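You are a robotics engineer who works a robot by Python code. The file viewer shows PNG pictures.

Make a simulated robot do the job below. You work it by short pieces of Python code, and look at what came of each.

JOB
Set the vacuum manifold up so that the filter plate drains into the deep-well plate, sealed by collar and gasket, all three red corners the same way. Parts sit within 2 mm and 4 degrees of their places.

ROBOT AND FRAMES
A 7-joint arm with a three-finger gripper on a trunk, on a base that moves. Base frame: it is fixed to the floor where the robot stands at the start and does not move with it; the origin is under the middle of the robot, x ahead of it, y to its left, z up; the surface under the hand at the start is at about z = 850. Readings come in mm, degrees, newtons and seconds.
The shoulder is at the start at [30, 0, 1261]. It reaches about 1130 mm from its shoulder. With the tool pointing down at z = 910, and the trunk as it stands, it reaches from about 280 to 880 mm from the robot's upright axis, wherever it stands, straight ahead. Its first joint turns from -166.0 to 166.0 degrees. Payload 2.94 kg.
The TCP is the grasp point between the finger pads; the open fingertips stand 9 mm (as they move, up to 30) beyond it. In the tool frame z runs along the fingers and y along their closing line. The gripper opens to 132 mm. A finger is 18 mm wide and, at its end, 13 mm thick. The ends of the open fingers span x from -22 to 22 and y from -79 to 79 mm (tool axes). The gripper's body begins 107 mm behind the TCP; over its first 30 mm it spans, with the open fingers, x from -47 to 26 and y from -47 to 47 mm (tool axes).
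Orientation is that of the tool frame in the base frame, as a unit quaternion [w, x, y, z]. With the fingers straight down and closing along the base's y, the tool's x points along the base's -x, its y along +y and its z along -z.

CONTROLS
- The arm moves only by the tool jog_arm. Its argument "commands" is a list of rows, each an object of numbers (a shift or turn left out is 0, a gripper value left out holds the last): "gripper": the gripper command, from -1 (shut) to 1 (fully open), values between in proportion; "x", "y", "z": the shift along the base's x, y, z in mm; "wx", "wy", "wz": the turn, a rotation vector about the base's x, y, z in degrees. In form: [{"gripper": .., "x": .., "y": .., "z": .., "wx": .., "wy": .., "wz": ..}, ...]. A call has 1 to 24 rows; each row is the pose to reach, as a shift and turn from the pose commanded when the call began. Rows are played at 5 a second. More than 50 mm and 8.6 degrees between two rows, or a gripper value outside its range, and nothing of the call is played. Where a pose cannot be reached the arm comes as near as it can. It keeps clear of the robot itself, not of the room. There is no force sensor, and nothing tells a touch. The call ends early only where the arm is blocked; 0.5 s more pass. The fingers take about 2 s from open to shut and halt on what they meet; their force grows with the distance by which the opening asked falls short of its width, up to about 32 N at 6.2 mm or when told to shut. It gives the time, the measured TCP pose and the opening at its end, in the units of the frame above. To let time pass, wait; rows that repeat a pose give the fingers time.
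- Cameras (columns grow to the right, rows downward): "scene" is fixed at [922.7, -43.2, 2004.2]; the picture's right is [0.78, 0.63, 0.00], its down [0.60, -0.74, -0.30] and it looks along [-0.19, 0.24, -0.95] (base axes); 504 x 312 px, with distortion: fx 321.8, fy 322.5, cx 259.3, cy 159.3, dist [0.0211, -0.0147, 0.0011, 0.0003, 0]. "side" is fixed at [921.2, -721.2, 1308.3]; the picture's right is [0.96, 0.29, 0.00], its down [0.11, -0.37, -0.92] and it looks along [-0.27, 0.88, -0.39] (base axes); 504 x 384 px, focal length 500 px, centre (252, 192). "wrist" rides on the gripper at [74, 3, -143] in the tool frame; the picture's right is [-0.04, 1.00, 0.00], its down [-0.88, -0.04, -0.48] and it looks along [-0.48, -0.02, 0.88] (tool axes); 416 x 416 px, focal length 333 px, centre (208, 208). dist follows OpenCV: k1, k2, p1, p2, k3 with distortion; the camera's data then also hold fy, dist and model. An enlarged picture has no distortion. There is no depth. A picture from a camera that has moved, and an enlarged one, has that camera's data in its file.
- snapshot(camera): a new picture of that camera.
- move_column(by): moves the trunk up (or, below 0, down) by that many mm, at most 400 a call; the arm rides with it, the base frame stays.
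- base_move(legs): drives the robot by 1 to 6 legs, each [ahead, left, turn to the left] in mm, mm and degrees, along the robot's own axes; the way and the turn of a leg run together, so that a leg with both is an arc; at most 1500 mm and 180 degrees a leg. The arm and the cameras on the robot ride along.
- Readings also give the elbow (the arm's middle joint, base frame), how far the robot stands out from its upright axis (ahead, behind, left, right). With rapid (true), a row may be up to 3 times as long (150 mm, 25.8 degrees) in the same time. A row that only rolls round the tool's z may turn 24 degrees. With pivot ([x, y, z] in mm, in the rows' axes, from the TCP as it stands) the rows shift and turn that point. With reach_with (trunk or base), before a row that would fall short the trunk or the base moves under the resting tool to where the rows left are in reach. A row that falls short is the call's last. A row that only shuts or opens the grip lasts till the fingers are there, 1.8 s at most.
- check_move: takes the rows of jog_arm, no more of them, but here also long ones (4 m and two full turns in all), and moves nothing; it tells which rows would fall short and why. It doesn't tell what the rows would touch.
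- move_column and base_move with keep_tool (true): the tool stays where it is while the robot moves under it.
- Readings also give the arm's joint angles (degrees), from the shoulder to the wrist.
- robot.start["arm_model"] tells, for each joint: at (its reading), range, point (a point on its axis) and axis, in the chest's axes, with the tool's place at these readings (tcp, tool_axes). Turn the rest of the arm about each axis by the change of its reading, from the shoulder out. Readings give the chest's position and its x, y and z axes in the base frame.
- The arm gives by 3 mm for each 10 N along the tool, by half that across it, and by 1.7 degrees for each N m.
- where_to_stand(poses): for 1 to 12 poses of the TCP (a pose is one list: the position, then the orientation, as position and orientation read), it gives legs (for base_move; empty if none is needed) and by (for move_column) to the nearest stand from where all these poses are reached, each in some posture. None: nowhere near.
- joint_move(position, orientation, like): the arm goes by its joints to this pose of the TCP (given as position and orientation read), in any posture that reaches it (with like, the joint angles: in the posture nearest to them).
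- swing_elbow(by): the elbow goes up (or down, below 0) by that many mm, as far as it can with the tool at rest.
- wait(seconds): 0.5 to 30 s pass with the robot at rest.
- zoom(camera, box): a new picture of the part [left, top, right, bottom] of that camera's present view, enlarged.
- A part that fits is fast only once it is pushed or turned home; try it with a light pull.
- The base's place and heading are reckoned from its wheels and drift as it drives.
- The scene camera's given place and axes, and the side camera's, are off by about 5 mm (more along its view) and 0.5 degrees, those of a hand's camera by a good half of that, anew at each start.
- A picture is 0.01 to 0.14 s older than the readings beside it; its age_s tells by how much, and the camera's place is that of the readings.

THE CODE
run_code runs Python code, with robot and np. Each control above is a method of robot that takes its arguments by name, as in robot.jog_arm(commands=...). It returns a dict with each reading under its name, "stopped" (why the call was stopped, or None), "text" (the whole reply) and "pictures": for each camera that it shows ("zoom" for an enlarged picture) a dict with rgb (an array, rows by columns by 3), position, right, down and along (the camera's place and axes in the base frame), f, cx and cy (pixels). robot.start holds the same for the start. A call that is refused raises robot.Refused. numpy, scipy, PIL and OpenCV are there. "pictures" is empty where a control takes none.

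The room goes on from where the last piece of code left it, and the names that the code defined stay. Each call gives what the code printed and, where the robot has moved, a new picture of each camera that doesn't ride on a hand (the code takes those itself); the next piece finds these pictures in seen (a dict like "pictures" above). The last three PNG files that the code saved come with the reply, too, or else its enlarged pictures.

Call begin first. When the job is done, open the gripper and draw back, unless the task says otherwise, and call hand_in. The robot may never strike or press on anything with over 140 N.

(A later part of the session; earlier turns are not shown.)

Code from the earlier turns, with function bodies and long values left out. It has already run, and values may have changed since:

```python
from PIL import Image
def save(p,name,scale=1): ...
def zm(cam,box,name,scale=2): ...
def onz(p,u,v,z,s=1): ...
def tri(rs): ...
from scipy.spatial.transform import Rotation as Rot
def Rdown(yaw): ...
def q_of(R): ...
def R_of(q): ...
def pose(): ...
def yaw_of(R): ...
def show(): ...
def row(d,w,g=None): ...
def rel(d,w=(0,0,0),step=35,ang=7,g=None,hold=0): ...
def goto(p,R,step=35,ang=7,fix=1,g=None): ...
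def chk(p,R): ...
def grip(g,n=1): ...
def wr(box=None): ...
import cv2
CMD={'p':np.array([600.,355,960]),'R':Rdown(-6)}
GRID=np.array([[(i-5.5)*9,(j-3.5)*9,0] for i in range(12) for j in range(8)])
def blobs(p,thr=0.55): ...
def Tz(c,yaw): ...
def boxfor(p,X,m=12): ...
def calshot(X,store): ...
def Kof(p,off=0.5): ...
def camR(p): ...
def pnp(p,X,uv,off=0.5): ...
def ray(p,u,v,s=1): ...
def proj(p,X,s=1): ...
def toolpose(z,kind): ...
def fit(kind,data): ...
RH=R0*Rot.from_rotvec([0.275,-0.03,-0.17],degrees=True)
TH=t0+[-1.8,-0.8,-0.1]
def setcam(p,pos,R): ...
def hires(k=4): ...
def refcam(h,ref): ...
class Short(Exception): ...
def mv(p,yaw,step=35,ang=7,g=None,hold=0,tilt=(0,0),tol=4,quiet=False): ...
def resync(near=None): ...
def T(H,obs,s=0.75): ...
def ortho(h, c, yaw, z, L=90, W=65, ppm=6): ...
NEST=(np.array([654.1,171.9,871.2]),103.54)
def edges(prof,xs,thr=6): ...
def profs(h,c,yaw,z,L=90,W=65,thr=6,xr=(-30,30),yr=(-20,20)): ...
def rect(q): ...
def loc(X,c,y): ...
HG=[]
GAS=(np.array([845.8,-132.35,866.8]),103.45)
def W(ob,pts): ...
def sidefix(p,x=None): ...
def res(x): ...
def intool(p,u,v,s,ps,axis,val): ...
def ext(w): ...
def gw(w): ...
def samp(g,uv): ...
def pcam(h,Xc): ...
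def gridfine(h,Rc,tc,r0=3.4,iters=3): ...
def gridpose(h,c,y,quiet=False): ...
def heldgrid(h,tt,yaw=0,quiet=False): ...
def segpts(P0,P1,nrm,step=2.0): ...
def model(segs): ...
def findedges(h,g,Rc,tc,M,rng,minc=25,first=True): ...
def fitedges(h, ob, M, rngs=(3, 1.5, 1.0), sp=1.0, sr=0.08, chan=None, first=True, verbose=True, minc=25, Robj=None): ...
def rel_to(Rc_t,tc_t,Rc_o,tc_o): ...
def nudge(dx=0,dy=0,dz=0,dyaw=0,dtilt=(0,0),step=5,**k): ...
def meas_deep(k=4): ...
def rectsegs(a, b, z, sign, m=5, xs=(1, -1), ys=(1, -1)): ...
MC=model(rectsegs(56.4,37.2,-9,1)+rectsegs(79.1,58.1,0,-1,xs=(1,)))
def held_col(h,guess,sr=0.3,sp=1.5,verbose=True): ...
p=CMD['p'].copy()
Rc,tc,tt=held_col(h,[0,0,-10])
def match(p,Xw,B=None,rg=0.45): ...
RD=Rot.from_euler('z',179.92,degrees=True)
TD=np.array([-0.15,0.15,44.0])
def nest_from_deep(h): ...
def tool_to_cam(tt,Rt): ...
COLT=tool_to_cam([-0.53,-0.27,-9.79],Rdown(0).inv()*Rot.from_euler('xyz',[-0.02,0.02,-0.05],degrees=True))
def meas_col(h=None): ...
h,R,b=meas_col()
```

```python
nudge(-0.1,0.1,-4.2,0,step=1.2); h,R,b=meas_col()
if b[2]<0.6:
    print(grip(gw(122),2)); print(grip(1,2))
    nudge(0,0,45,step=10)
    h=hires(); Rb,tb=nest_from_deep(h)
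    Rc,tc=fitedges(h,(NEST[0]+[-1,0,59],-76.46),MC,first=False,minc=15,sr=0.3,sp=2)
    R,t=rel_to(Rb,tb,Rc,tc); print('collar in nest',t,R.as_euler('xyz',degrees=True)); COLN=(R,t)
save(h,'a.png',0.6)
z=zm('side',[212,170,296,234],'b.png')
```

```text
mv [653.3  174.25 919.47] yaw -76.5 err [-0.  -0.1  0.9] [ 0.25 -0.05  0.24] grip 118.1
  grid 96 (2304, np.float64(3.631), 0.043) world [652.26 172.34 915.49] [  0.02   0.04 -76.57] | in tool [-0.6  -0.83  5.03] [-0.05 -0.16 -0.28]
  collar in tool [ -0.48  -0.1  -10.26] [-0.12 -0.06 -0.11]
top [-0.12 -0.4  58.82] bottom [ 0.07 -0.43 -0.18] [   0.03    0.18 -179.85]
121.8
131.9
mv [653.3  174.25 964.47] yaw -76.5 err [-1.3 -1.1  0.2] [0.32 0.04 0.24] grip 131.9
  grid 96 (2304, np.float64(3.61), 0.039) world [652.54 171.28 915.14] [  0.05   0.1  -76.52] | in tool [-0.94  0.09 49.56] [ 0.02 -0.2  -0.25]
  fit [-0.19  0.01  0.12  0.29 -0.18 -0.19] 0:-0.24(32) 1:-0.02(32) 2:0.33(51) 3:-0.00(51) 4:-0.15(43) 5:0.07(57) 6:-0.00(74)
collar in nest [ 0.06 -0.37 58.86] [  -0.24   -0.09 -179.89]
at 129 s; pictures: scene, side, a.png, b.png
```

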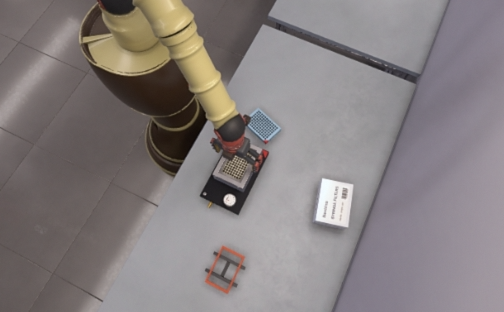

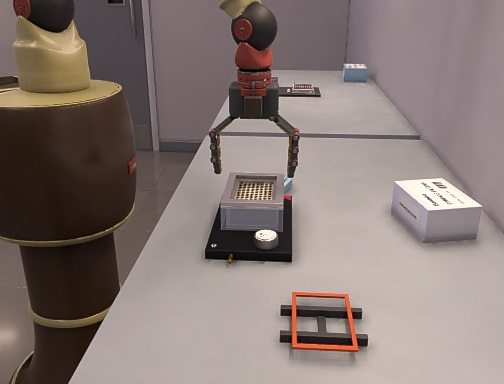

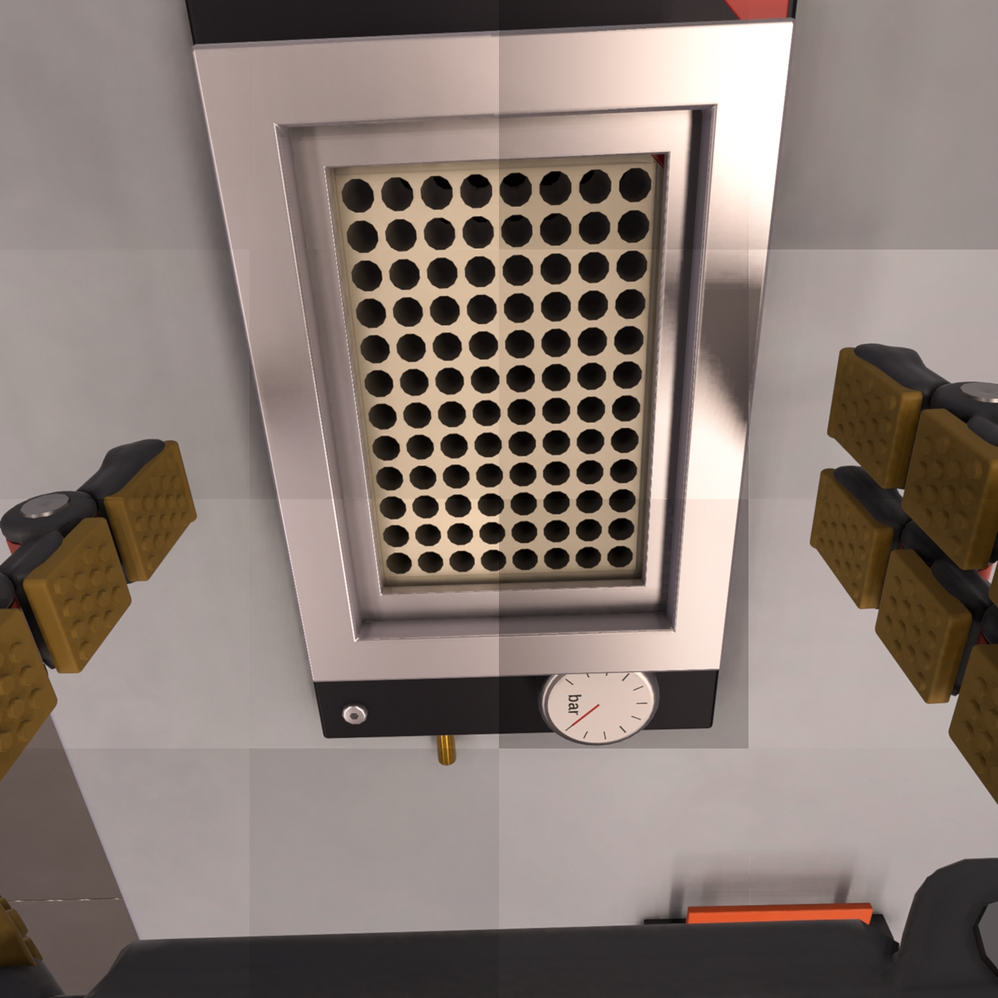

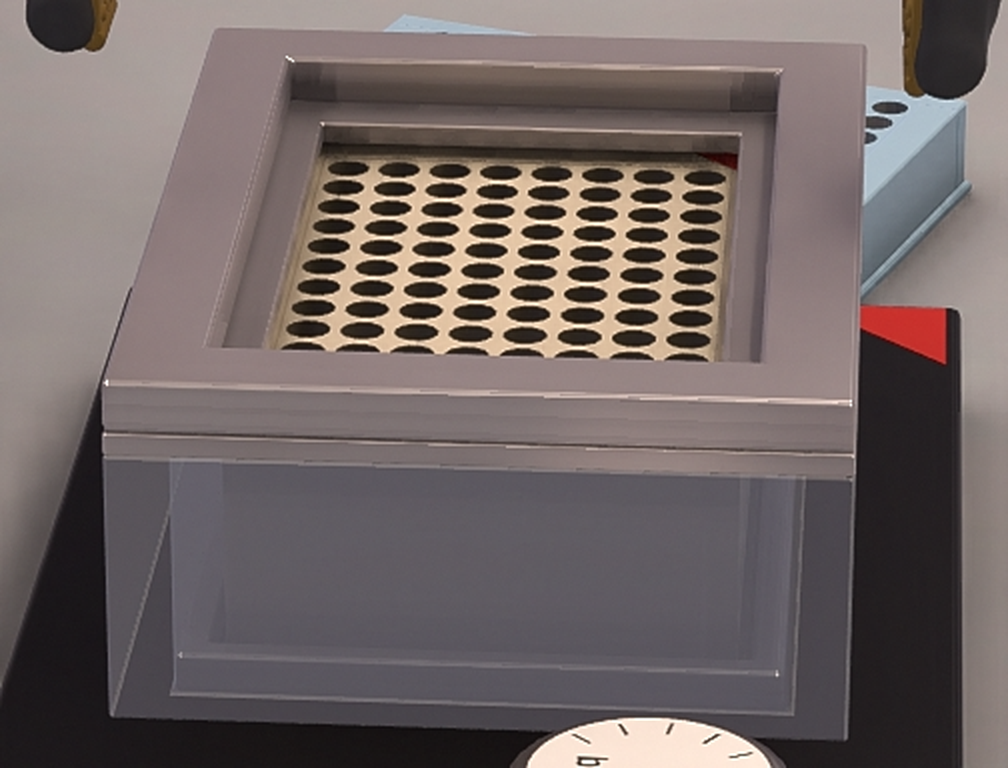

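```python
GS=[]
for s_ in (1,-1):
    GS.append(([-58,s_*42.75,-.2],[58,s_*42.75,-.2],[0,-s_,0])); GS.append(([-52,s_*37.25,-3.8],[52,s_*37.25,-3.8],[0,s_,0]))
GS+=[([63.9,-38,-.2],[63.9,38,-.2],[-1,0,0]),([-63.9,-38,-3.8],[-63.9,38,-3.8],[1,0,0]),([56.4,-33,-3.8],[56.4,33,-3.8],[1,0,0]),([-56.4,-33,-.2],[-56.4,33,-.2],[-1,0,0])]
MG=model(GS)
def orange(x): return 200*np.clip((x[...,0]-1.25*x[...,1])/(x[...,0]+15),0,0.55)
def held_gas(h,guess,sr=0.3,sp=2,Rg=None,rngs=(2.5,1.5,1.0)):
    ob=(h['tcp']+h['R'].apply(guess),0)
    Rc,tc=fitedges(h,ob,MG,chan=orange,first=False,minc=30,sr=sr,sp=sp,rngs=rngs,Robj=h['R']*Rdown(0).inv()*(Rot.identity() if Rg is None else Rg))
    tt=TH+RH.apply(tc); print('  gasket in tool',tt,(Rdown(0)*RH*Rc).as_euler('xyz',degrees=True)); return Rc,tc,tt
mv(CMD['p']+[0,0,35],-76.5)
mv([845.8,-132.3,1000],-76.55,step=30)
mv([846.3,-131.5,920],-76.55,step=20,g=gw(97),hold=3)
h=hires(); Rc,tc,tt=held_gas(h,h['R'].inv().apply(GAS[0]-h['tcp']),sr=0.1); save(h,'a.png',0.6)
```

```text
mv [653.3  174.25 999.47] yaw -76.5 err [-0.9 -1.2  1. ] [ 0.25 -0.05  0.22] grip 131.9
mv [ 845.8 -132.3 1000. ] yaw -76.5 err [-0.7 -1.5 -0.7] [0.32 0.04 0.27] grip 131.9
mv [ 846.3 -131.5  920. ] yaw -76.5 err [-1.3  0.5  1.3] [-0.07 -0.09  0.27] grip 96.2
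  fit [ 0.    0.05 -0.13 -0.26 -0.31  2.38] 0:-0.05(58) 1:-0.01(52) 2:-0.01(58) 3:0.01(52) 4:0.22(38) 5:-0.10(38) 6:0.09(33) 7:-0.16(33)
  gasket in tool [-0.4   0.67 51.76] [ 0.    0.05 -0.13]
at 135 s; pictures: scene, side, a.png
```

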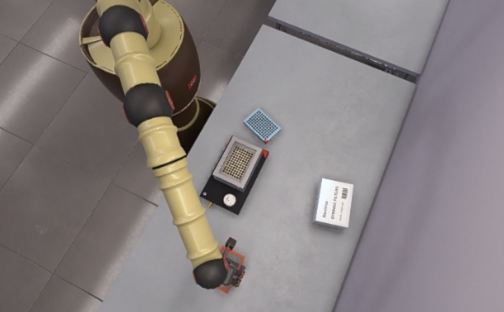

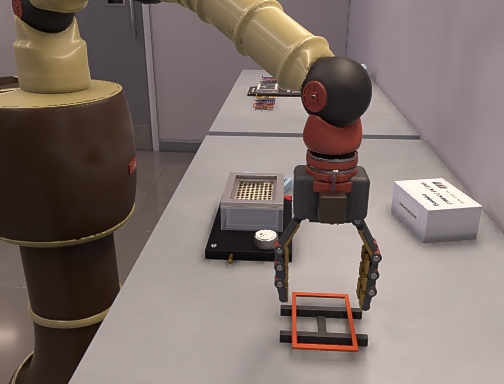

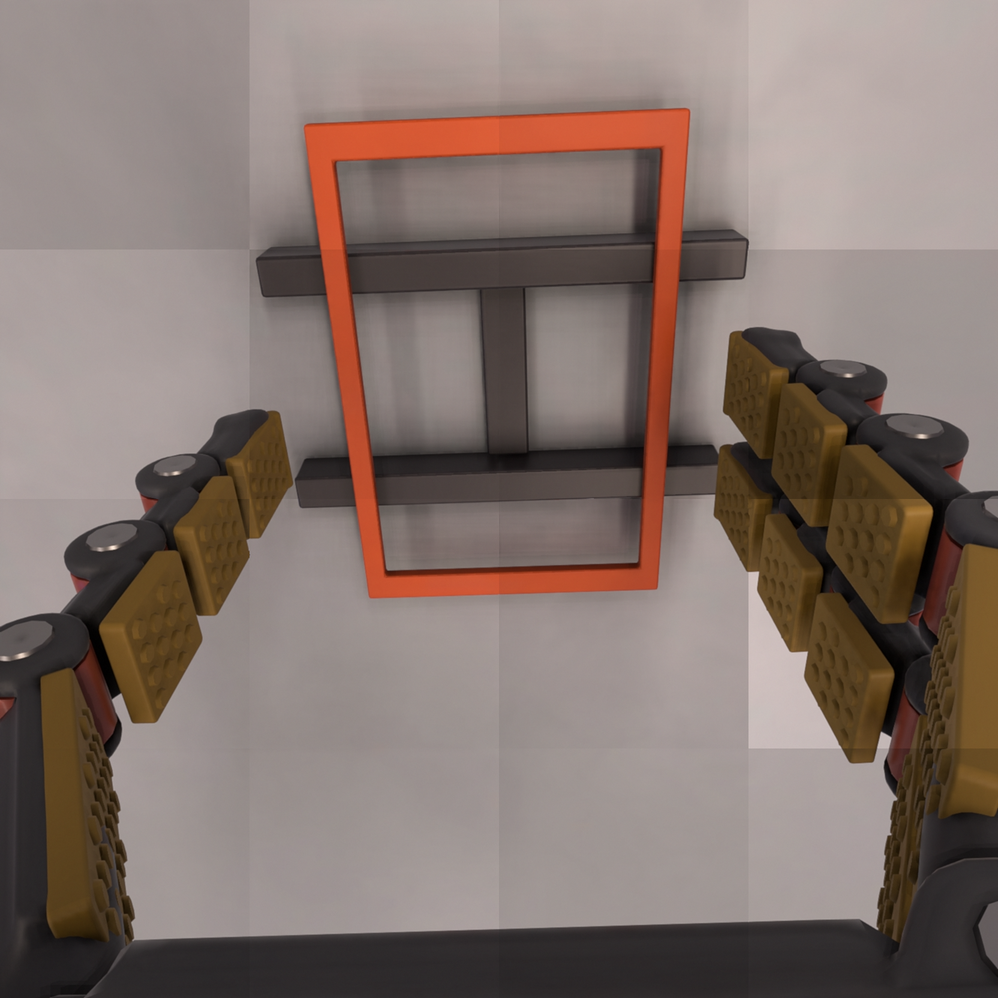

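```python
for hh in (HG[0],HG[2]):
    held_gas(hh,hh['R'].inv().apply(GAS[0]-hh['tcp']),sr=0.1); print(hh['tcp'],hh['cmd'][0])
print(h['tcp'])
p=CMD['p']+CMD['R'].apply([-0.3,0.5,0]); p[2]=897
mv(p,-76.7,step=6,g=gw(92),hold=3)
h=hires(); Rc,tc,tt=held_gas(h,[0,0,29.5],sr=0.1); print(h['tcp']); save(h,'a.png',0.6)
zg=zm('side',[268,275,378,359],'b.png')
```

```text
fit [-0.01  0.04  0.28 -0.09 -0.19  2.05] 0:-0.08(58) 1:-0.04(52) 2:-0.05(58) 3:-0.00(52) 4:0.22(38) 5:-0.13(38) 6:0.14(33) 7:-0.15(33)
  gasket in tool [ 1.32 -0.28 80.99] [-0.01  0.04  0.28]
[ 845.73 -130.98  949.84] [ 845. -130.  950.]
  fit [-0.01  0.03  0.29 -0.14  0.04  1.82] 0:-0.06(58) 1:-0.02(52) 2:-0.09(58) 3:-0.04(52) 4:0.18(38) 5:-0.13(38) 6:0.11(33) 7:-0.12(33)
  gasket in tool [-1.24  2.61 80.85] [-0.01  0.03  0.29]
[ 843.12 -131.75  949.47] [ 843. -130.  950.]
[ 844.6  -131.9   920.94]
mv [ 846.86 -131.68  897.  ] yaw -76.7 err [-0.7 -0.5  0.3] [-0.02  0.16 -0.06] grip 91.5
  fit [-0.    0.02  0.19 -0.73  0.6   0.46] 0:-0.03(58) 1:-0.04(52) 2:0.02(58) 3:0.01(52) 4:0.13(38) 5:-0.13(38) 6:0.15(33) 7:-0.11(33)
  gasket in tool [ 0.73  0.6  29.04] [-0.    0.02  0.19]
[ 845.99 -133.98  897.52]
at 137 s; pictures: scene, side, a.png, b.png
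```

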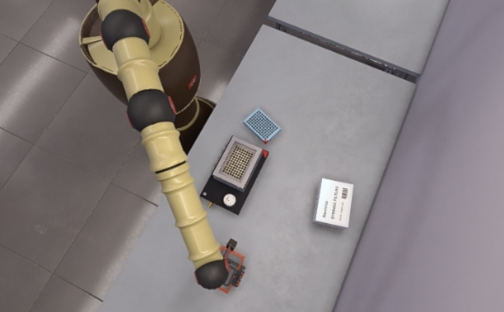

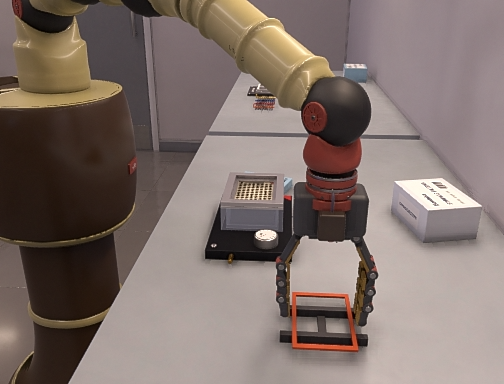

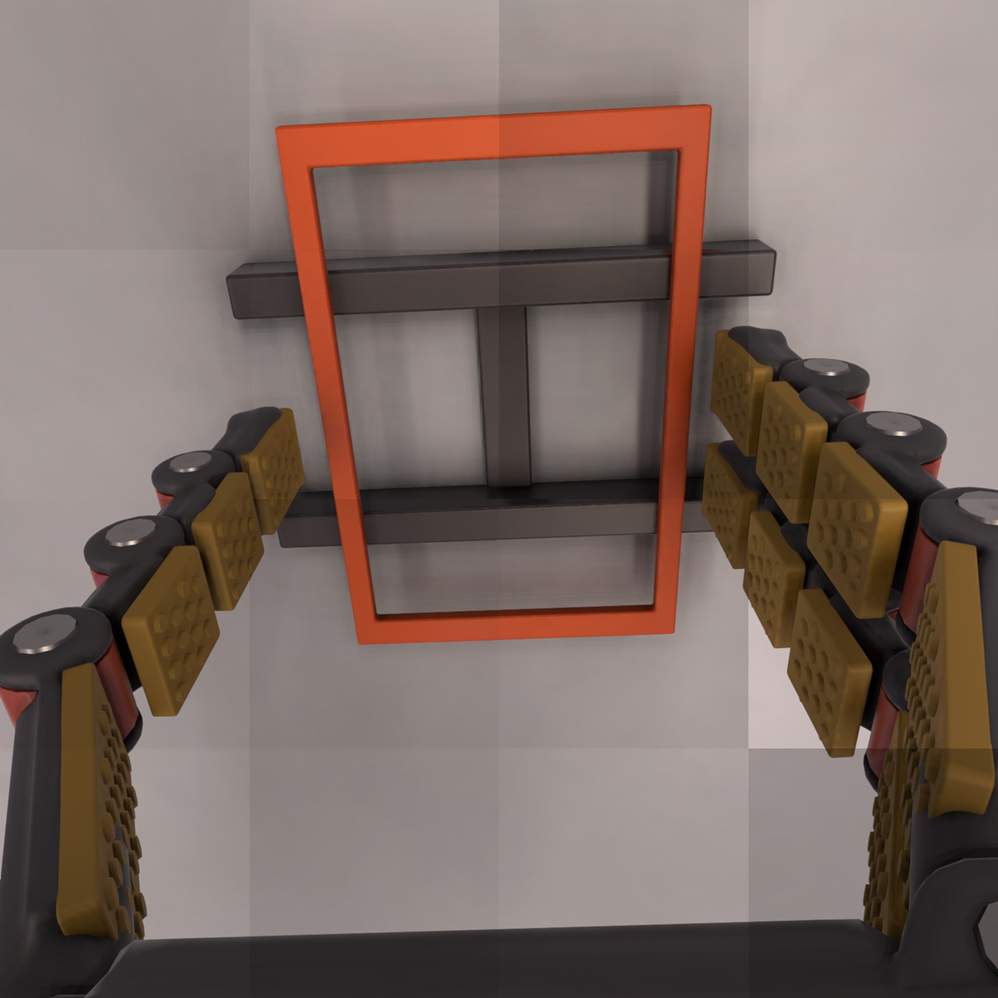

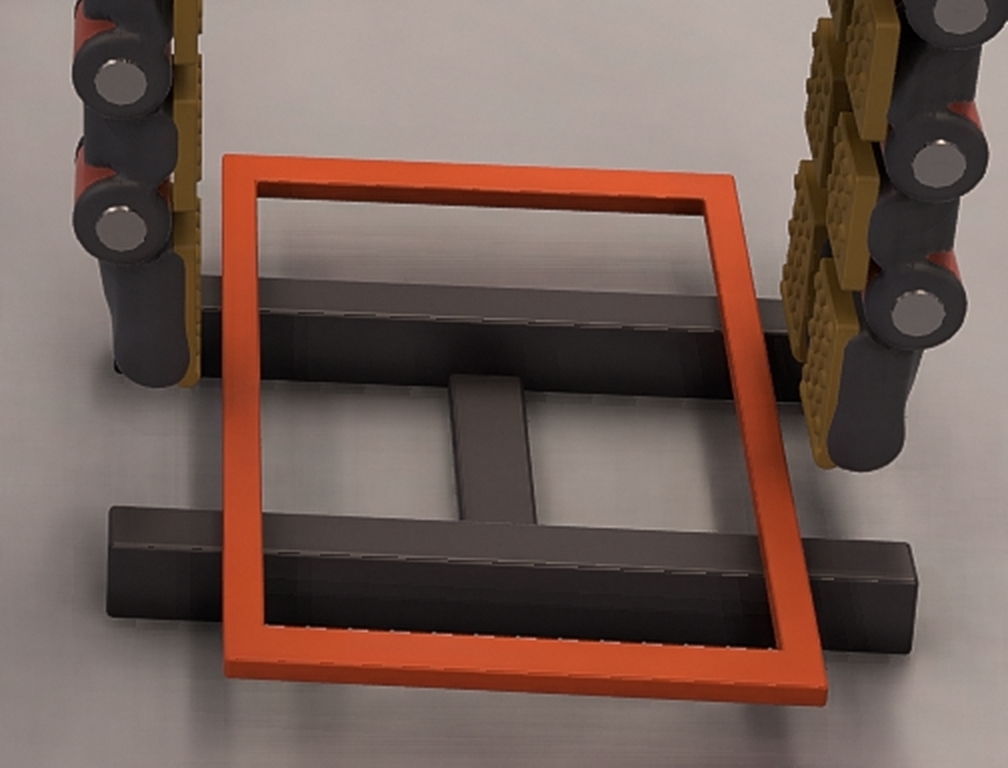

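```python
q=sidefix(zg)
def gl(u,v,axis,val,ob):
    o,d=ray(q,u,v,2); R=Rot.from_euler('z',-ob[1],degrees=True); o=R.apply(o-ob[0]); d=R.apply(d); return o+d*(val-o[axis])/d[axis]
for zt in (866.8,868.5):
    cs=np.array([onz(q,u,v,zt,2) for u,v in [(827,688),(734,175),(222,154),(225,660)]]); c_,y_=rect(cs); ob=(c_,y_)
    L_=np.linalg.norm(cs[1]-cs[0])/2
    print('gasket bottom',gl(226,677,0,-L_,ob),gl(826,706,0,-L_,ob))
    print('bar',gl(110,547,0,-35,ob),gl(108,616,0,-35,ob),gl(917,582,0,-35,ob),gl(912,653,0,-35,ob))
    print('tips',gl(190,387,0,-9-.73,ob),gl(826,468,0,-22-.73,ob),'joint',gl(121,229,0,-9-.73,ob),gl(917,309,0,-22-.73,ob))
Image.fromarray(zg['rgb'][300:365,45:145]).resize((1000,650),Image.BICUBIC).save('a.png')
Image.fromarray(zg['rgb'][150:250,370:480]).resize((990,900),Image.BICUBIC).save('b.png')
```

```text
c [ 846.  -132.   866.8] L 127.97 W 85.29 yaw 103.06 -256.74
gasket bottom [-63.93  42.38  -3.16] [-63.93 -42.55  -3.1 ]
bar [-35.    59.51  -4.17] [-35.    59.52 -16.89] [-35.   -59.44  -3.61] [-35.   -59.86 -16.58]
tips [-9.73 48.    6.64] [-22.73 -46.83   6.78] joint [-9.73 59.24 34.84] [-22.73 -57.66  35.78]
c [ 846.3 -134.3  868.5] L 127.47 W 84.96 yaw 103.06 -256.74
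gasket bottom [-63.69  42.22  -3.15] [-63.69 -42.38  -3.08]
bar [-35.    59.28  -4.04] [-35.    59.29 -16.72] [-35.   -59.18  -3.49] [-35.  -59.6 -16.4]
tips [-9.73 47.81  6.64] [-22.73 -46.63   6.82] joint [-9.73 59.01 34.74] [-22.73 -57.42  35.7 ]
at 137 s; pictures: a.png, b.png
```

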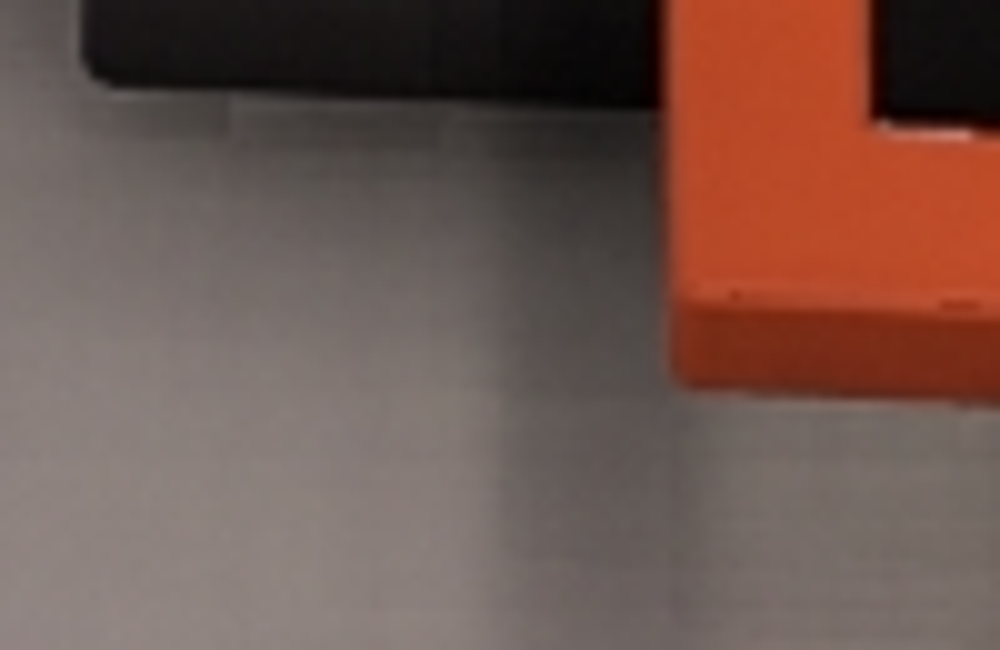

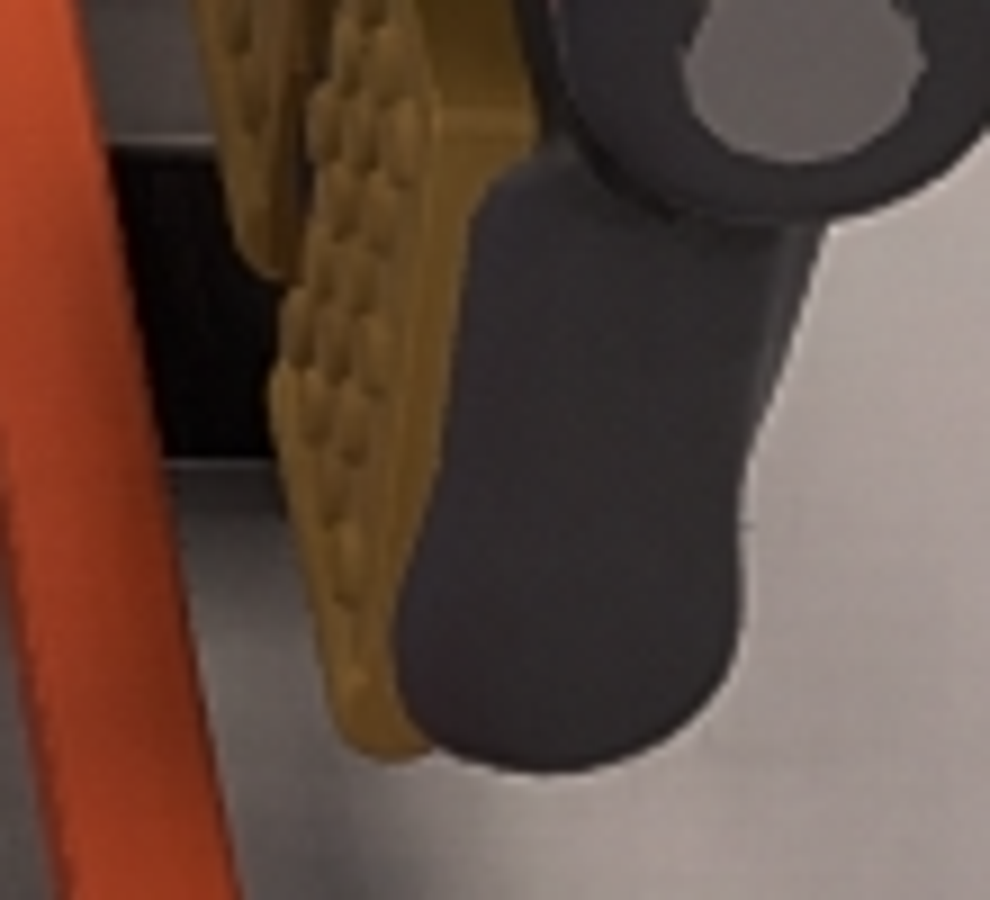

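```python
p=CMD['p']+CMD['R'].apply([0.6,0.5,7.6])
mv(p,-76.55,step=2)
h=hires(); Rc,tc,tt=held_gas(h,[0,0,21.4],sr=0.1); print(h['tcp'])
for it in range(3):
    if abs(tt[2]-21.4)<0.35 and abs(tt[1])<0.8: break
    mv(CMD['p']+CMD['R'].apply([0,tt[1]*.7,(tt[2]-21.4)*0.8]),-76.55,step=1)
    h=hires(); Rc,tc,tt=held_gas(h,[0,0,21.4],sr=0.1)
print(grip(gw(87.5),2))
h=hires(); Rc,tc,tt=held_gas(h,[0,0,21.4],sr=0.1); save(h,'a.png',0.6)
zg=zm('side',[268,275,378,359],'b.png')
```

```text
mv [ 847.2  -130.98  889.4 ] yaw -76.5 err [-2.3 -0.6  1.2] [-0.02  0.16 -0.21] grip 91.5
  fit [-0.    0.01  0.2  -0.01  0.56  0.92] 0:-0.02(55) 1:-0.05(52) 2:0.03(58) 3:0.01(52) 4:0.10(38) 5:-0.14(38) 6:0.17(33) 7:-0.10(33)
  gasket in tool [ 0.01  0.56 20.48] [-0.    0.01  0.2 ]
[ 844.99 -132.67  889.79]
mv [ 847.59 -130.89  890.13] yaw -76.5 err [-2.3 -0.   0.5] [-0.02  0.16 -0.21] grip 91.5
  fit [-0.    0.02  0.19  0.21 -0.55  0.19] 0:-0.02(56) 1:-0.07(52) 2:0.03(58) 3:0.02(52) 4:0.11(38) 5:-0.13(38) 6:0.16(33) 7:-0.10(33)
  gasket in tool [-0.21 -0.55 21.21] [-0.    0.02  0.19]
87.4
  fit [ 0.02 -0.03 -0.17  0.39 -0.34  0.04] 0:0.03(55) 1:-0.03(52) 2:0.03(58) 3:-0.01(52) 4:0.10(38) 5:-0.15(38) 6:0.19(33) 7:-0.07(33)
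  gasket in tool [-0.39 -0.34 21.36] [ 0.02 -0.03 -0.17]
at 140 s; pictures: scene, side, a.png, b.png
```

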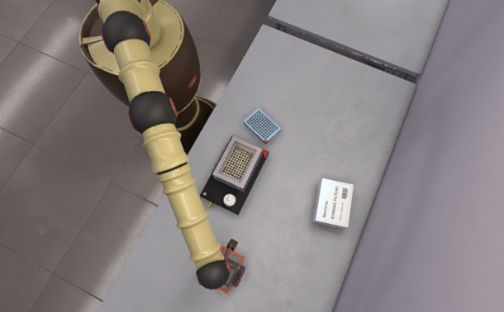

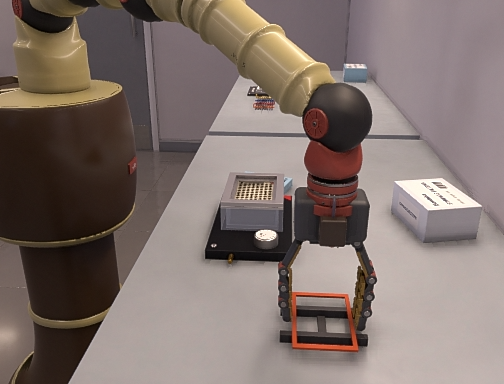

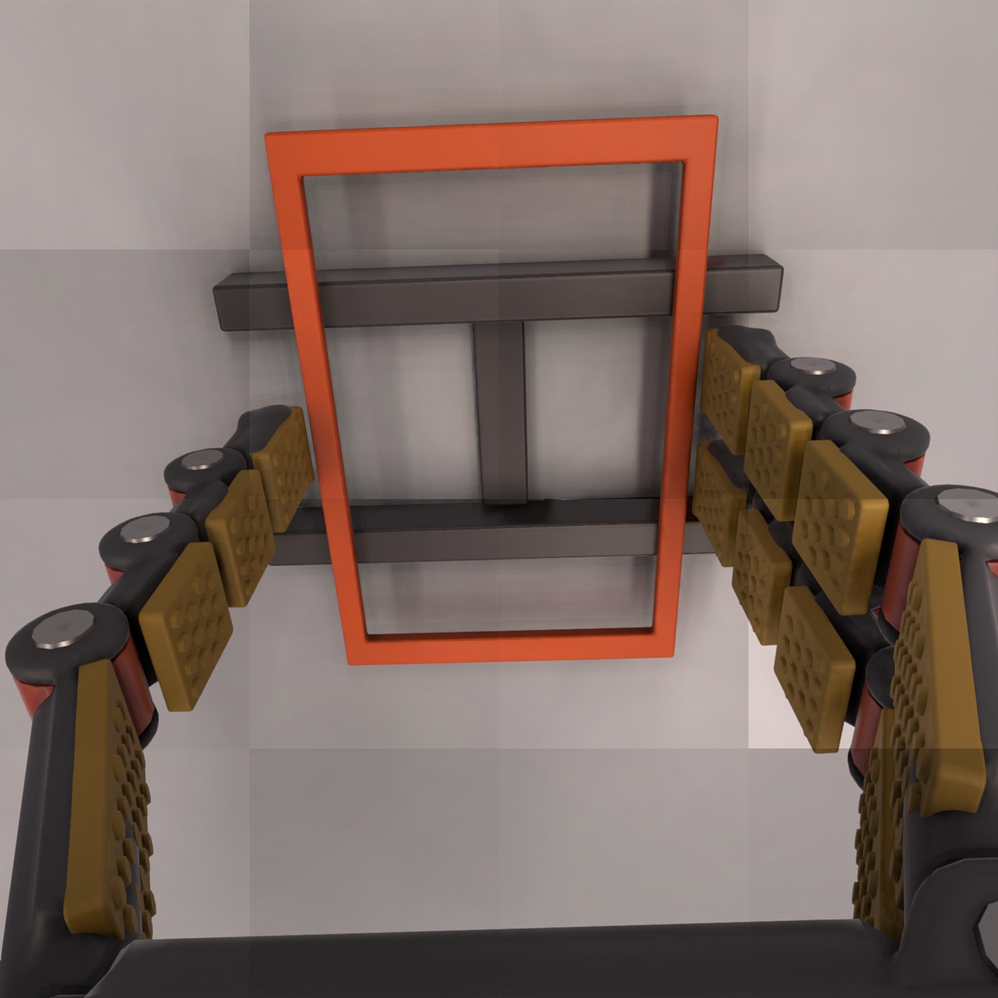

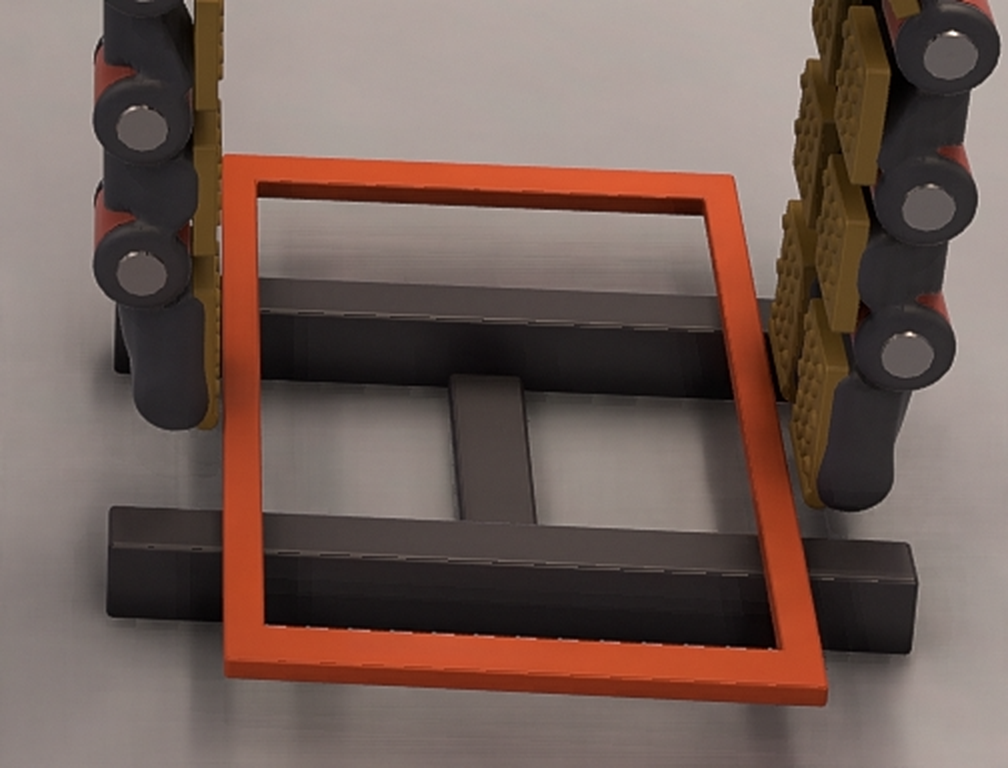

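```python
print(grip(gw(80.5),3))
h=hires(); Rc,tc,tt=held_gas(h,[0,0,21.4],sr=0.5)
zg=zm('side',[268,275,378,359],'b.png')
mv(CMD['p']+[0,0,6],-76.55,step=2)
h=hires(); Rc,tc,tt=held_gas(h,[0,0,21.4],sr=1); save(h,'a.png',0.6)
zg=zm('side',[268,275,378,359],'c.png')
```

```text
85.4
  fit [-0.15  0.03  0.33 -0.04 -0.33  0.03] 0:0.01(57) 1:-0.01(52) 2:0.04(58) 3:0.01(52) 4:0.10(38) 5:-0.14(38) 6:0.16(33) 7:-0.09(33)
  gasket in tool [ 0.04 -0.33 21.37] [-0.15  0.03  0.33]
mv [ 847.59 -130.89  896.13] yaw -76.5 err [-0.8 -1.4 -0.3] [ 0.32  0.04 -0.21] grip 85.4
  fit [-0.24  0.09  0.32 -0.06 -0.3   0.05] 0:0.02(57) 1:0.03(51) 2:0.04(58) 3:0.02(52) 4:0.08(38) 5:-0.12(38) 6:0.20(33) 7:-0.09(33)
  gasket in tool [ 0.06 -0.3  21.35] [-0.24  0.09  0.32]
at 142 s; pictures: scene, side, b.png, a.png, c.png
```

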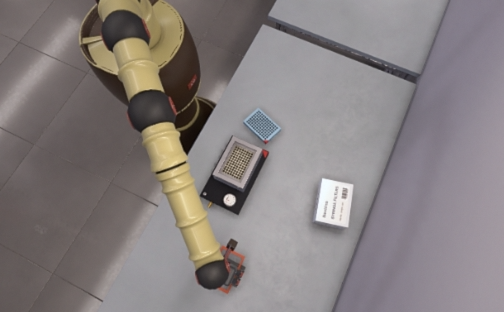

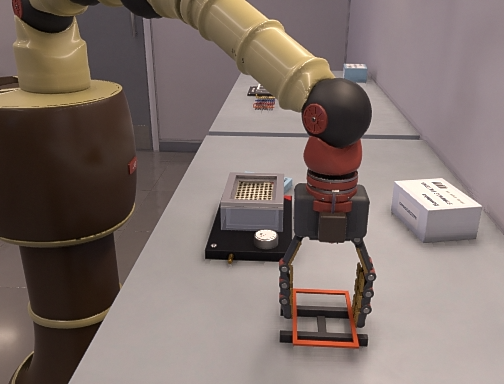

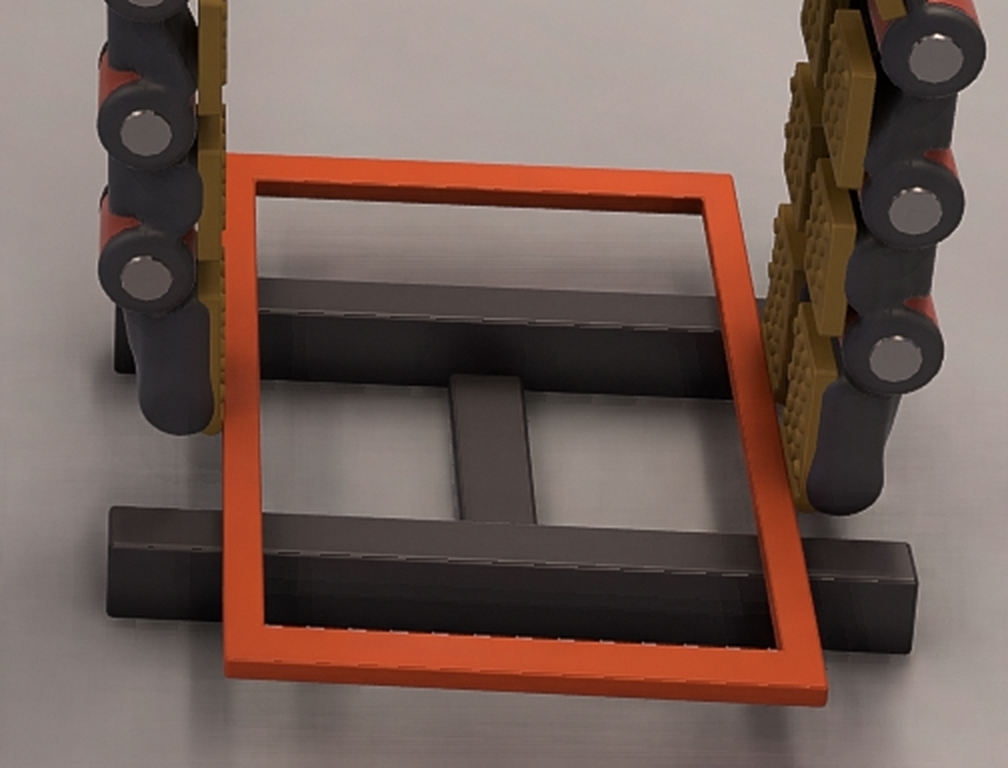

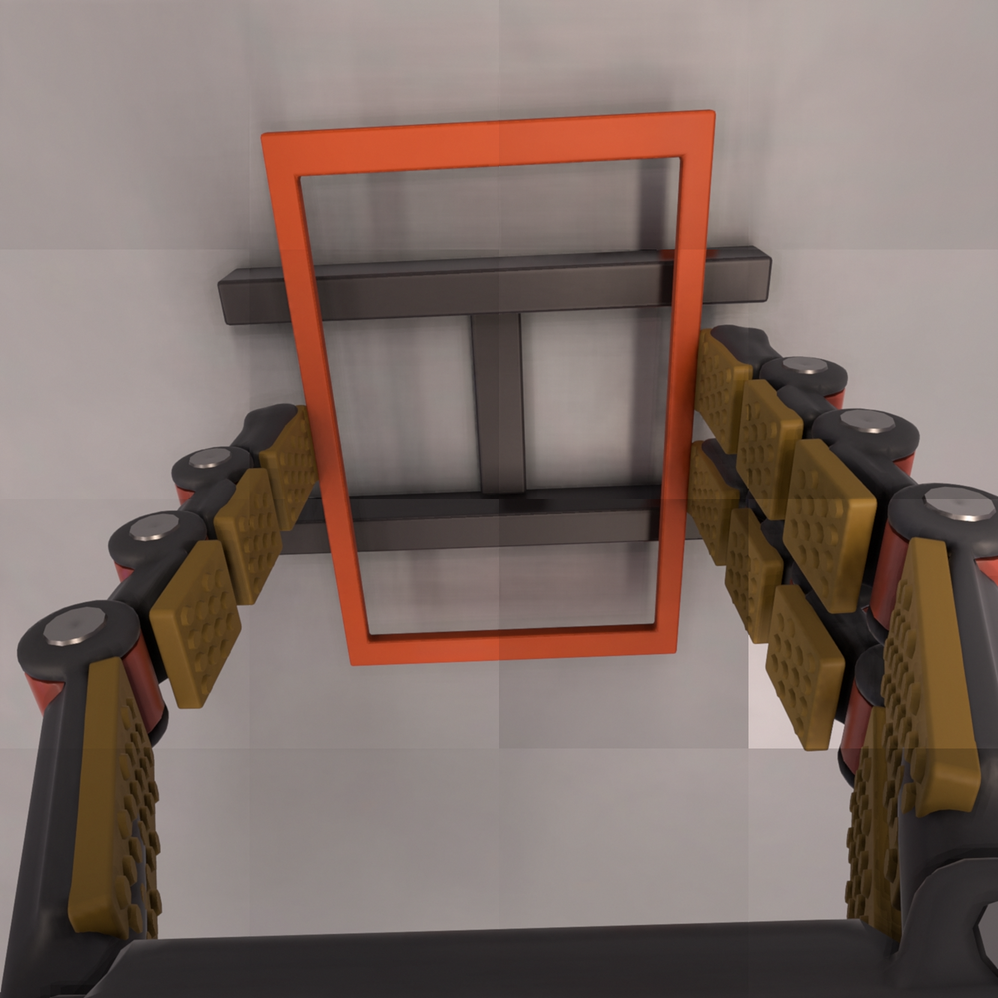

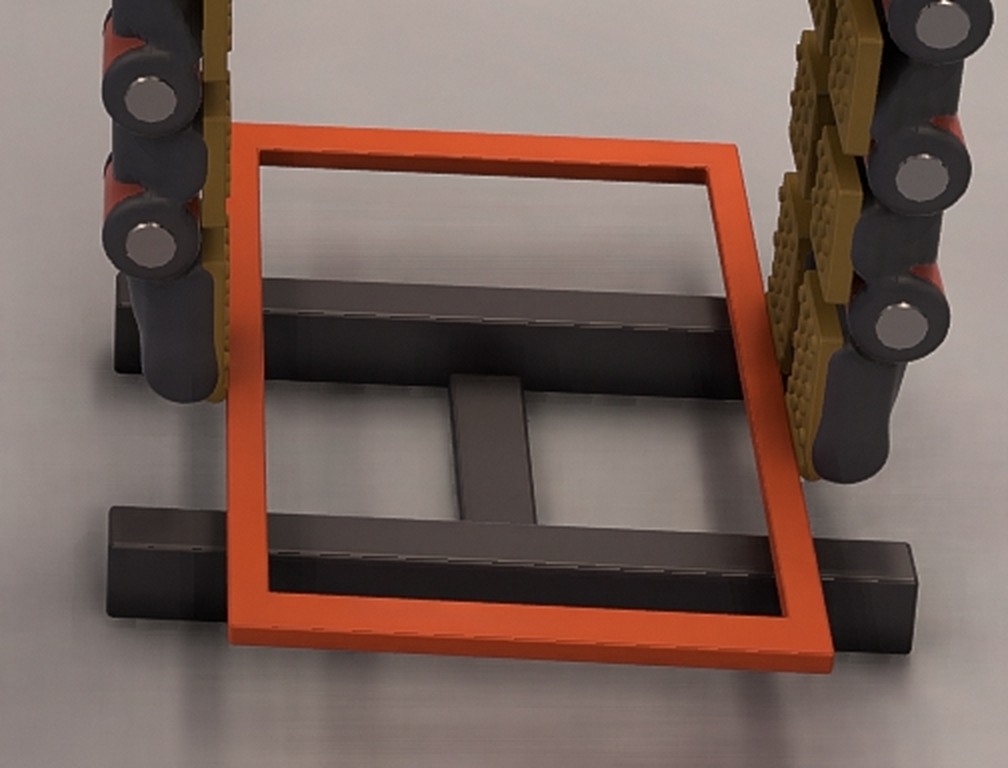

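```python
p=CMD['p'].copy(); p[2]=1000; mv(p,-76.55,step=15)
mv([653.6,173,1000],-76.7,step=18,tilt=(0,0))
mv([653.6,173,966],-76.7,step=8)
CN=(Rot.from_euler('z',180.1,degrees=True),np.array([0.03,-0.38,58.85]))
def meas_gas(h=None,g=21.35):
    if h is None:h=hires()
    Rb,tb=nest_from_deep(h); Rc,tc,tt=held_gas(h,[0,-.3,g],sr=0.5,rngs=(1.5,1.0))
    R,t=rel_to(Rb,tb,Rc,tc); t=t-CN[1]; e=R.as_euler('xyz',degrees=True); e[2]=(e[2]-180.1+180)%360-180
    print('gasket top over collar top',t,e); return h,e,t
h,e,t=meas_gas(); save(h,'a.png',0.75)
z=zm('side',[212,155,296,219],'b.png')
```

```text
mv [ 847.59 -130.89 1000.  ] yaw -76.5 err [-1.  -2.7 -0.3] [ 0.32  0.04 -0.21] grip 85.4
mv [ 653.6  173.  1000. ] yaw -76.7 err [-0.4 -1.1 -0.5] [ 0.32  0.04 -0.06] grip 85.4
mv [653.6 173.  966. ] yaw -76.7 err [ 0.  -1.6 -0.2] [ 0.32  0.04 -0.06] grip 85.4
  grid 95 (2304, np.float64(3.616), 0.039) world [652.51 171.11 914.98] [  0.04   0.13 -76.58] | in tool [ 0.31 -0.57 51.11] [-0.01 -0.2   0.12]
  fit [-0.26  0.04  0.33 -0.03  0.02 -0.09] 0:0.09(58) 1:0.14(52) 2:0.02(58) 3:-0.00(52) 4:0.07(38) 5:-0.17(38) 6:0.08(33) 7:-0.09(33)
  gasket in tool [ 0.03 -0.28 21.44] [-0.26  0.04  0.33]
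gasket top over collar top [-0.56  0.24 14.82] [-0.25  0.24  0.03]
at 151 s; pictures: scene, side, a.png, b.png
```

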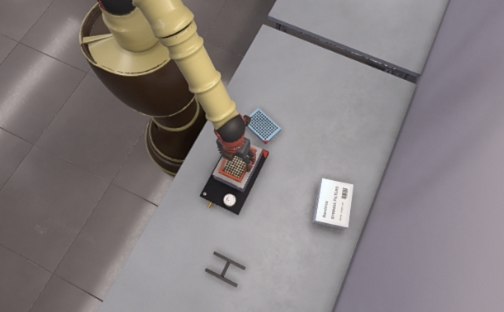

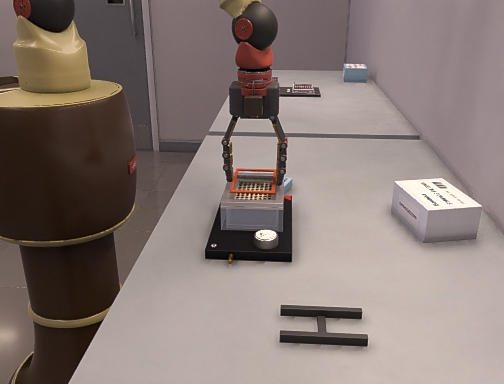

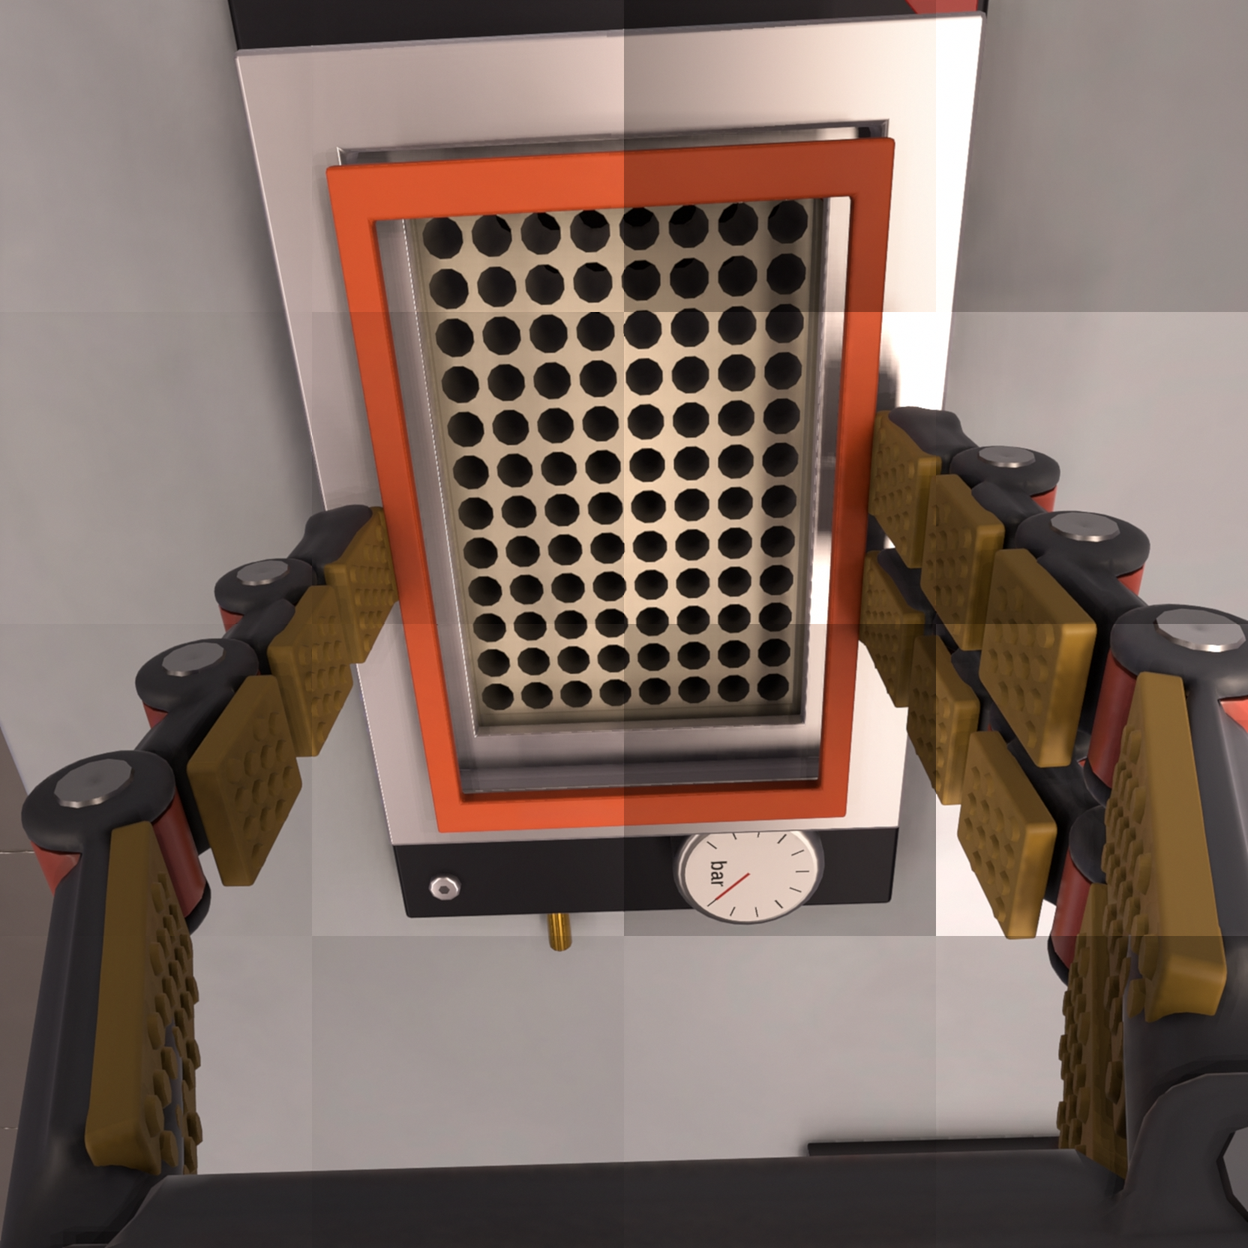

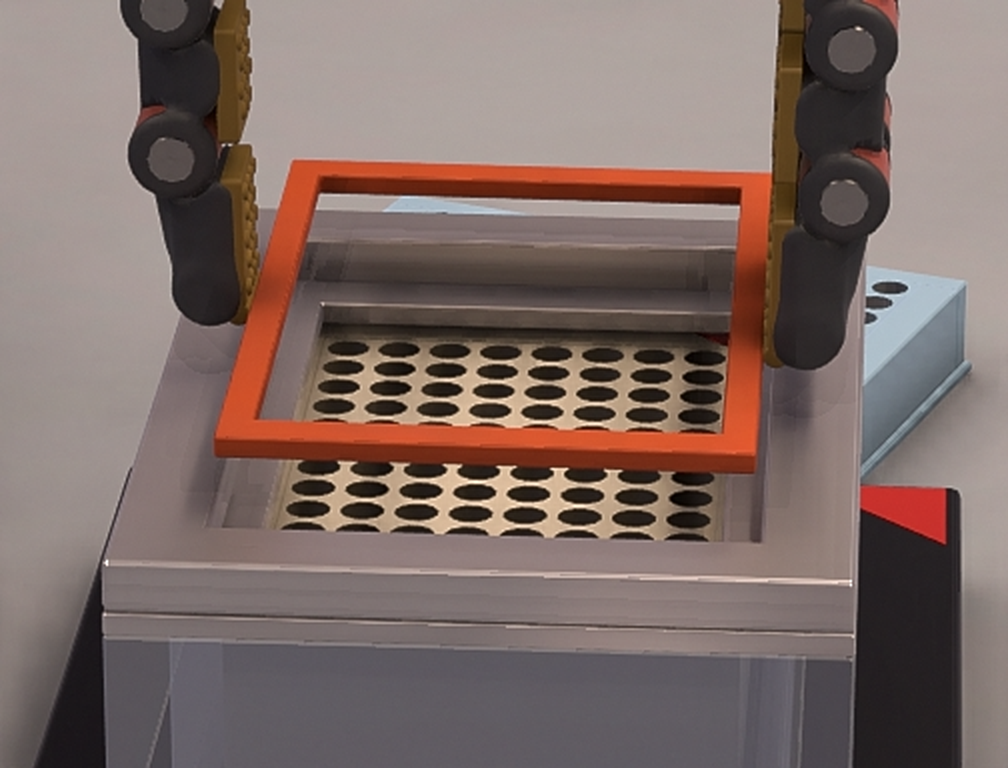

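```python
nudge(-t[0],-t[1],-(t[2]-6),0,step=2); h,e,t=meas_gas()
nudge(-t[0]*.8,-t[1]*.8,-(t[2]-4.2),0,step=1); h,e,t=meas_gas()
save(h,'a.png',0.75)
z=zm('side',[222,160,286,209],'b.png')
```

```text
mv [653.71 173.6  957.18] yaw -76.7 err [-0.4  0.3 -0.2] [ 0.32  0.04 -0.06] grip 85.4
  grid 88 (2304, np.float64(3.621), 0.04) world [652.76 172.08 915.22] [  0.03   0.09 -76.62] | in tool [-0.7  -0.64 41.7 ] [-0.01 -0.19  0.12]
  fit [-0.25  0.16  0.35 -0.03  0.09  0.05] 0:-0.04(58) 1:0.01(52) 2:0.04(58) 3:0.04(52) 4:0.09(38) 5:-0.30(38) 6:0.08(33) 7:-0.08(32)
  gasket in tool [ 0.03 -0.21 21.3 ] [-0.25  0.16  0.35]
gasket top over collar top [0.48 0.1  5.56] [-0.24  0.35  0.05]
mv [653.87 173.25 955.82] yaw -76.7 err [-1.9 -1.4 -0.1] [ 0.32  0.04 -0.06] grip 85.4
  grid 91 (2302, np.float64(3.62), 0.041) world [651.9  171.54 915.16] [  0.04   0.07 -76.59] | in tool [ 0.2  -0.38 40.5 ] [ 0.01 -0.23  0.13]
  fit [-0.31  0.04  0.33  0.03  0.01 -0.2 ] 0:-0.15(58) 1:-0.11(52) 2:0.03(58) 3:0.01(52) 4:0.05(38) 5:-0.24(38) 6:0.07(33) 7:-0.07(33)
  gasket in tool [-0.03 -0.29 21.55] [-0.31  0.05  0.33]
gasket top over collar top [-0.49  0.44  4.1 ] [-0.31  0.27  0.02]
at 154 s; pictures: scene, side, a.png, b.png
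```

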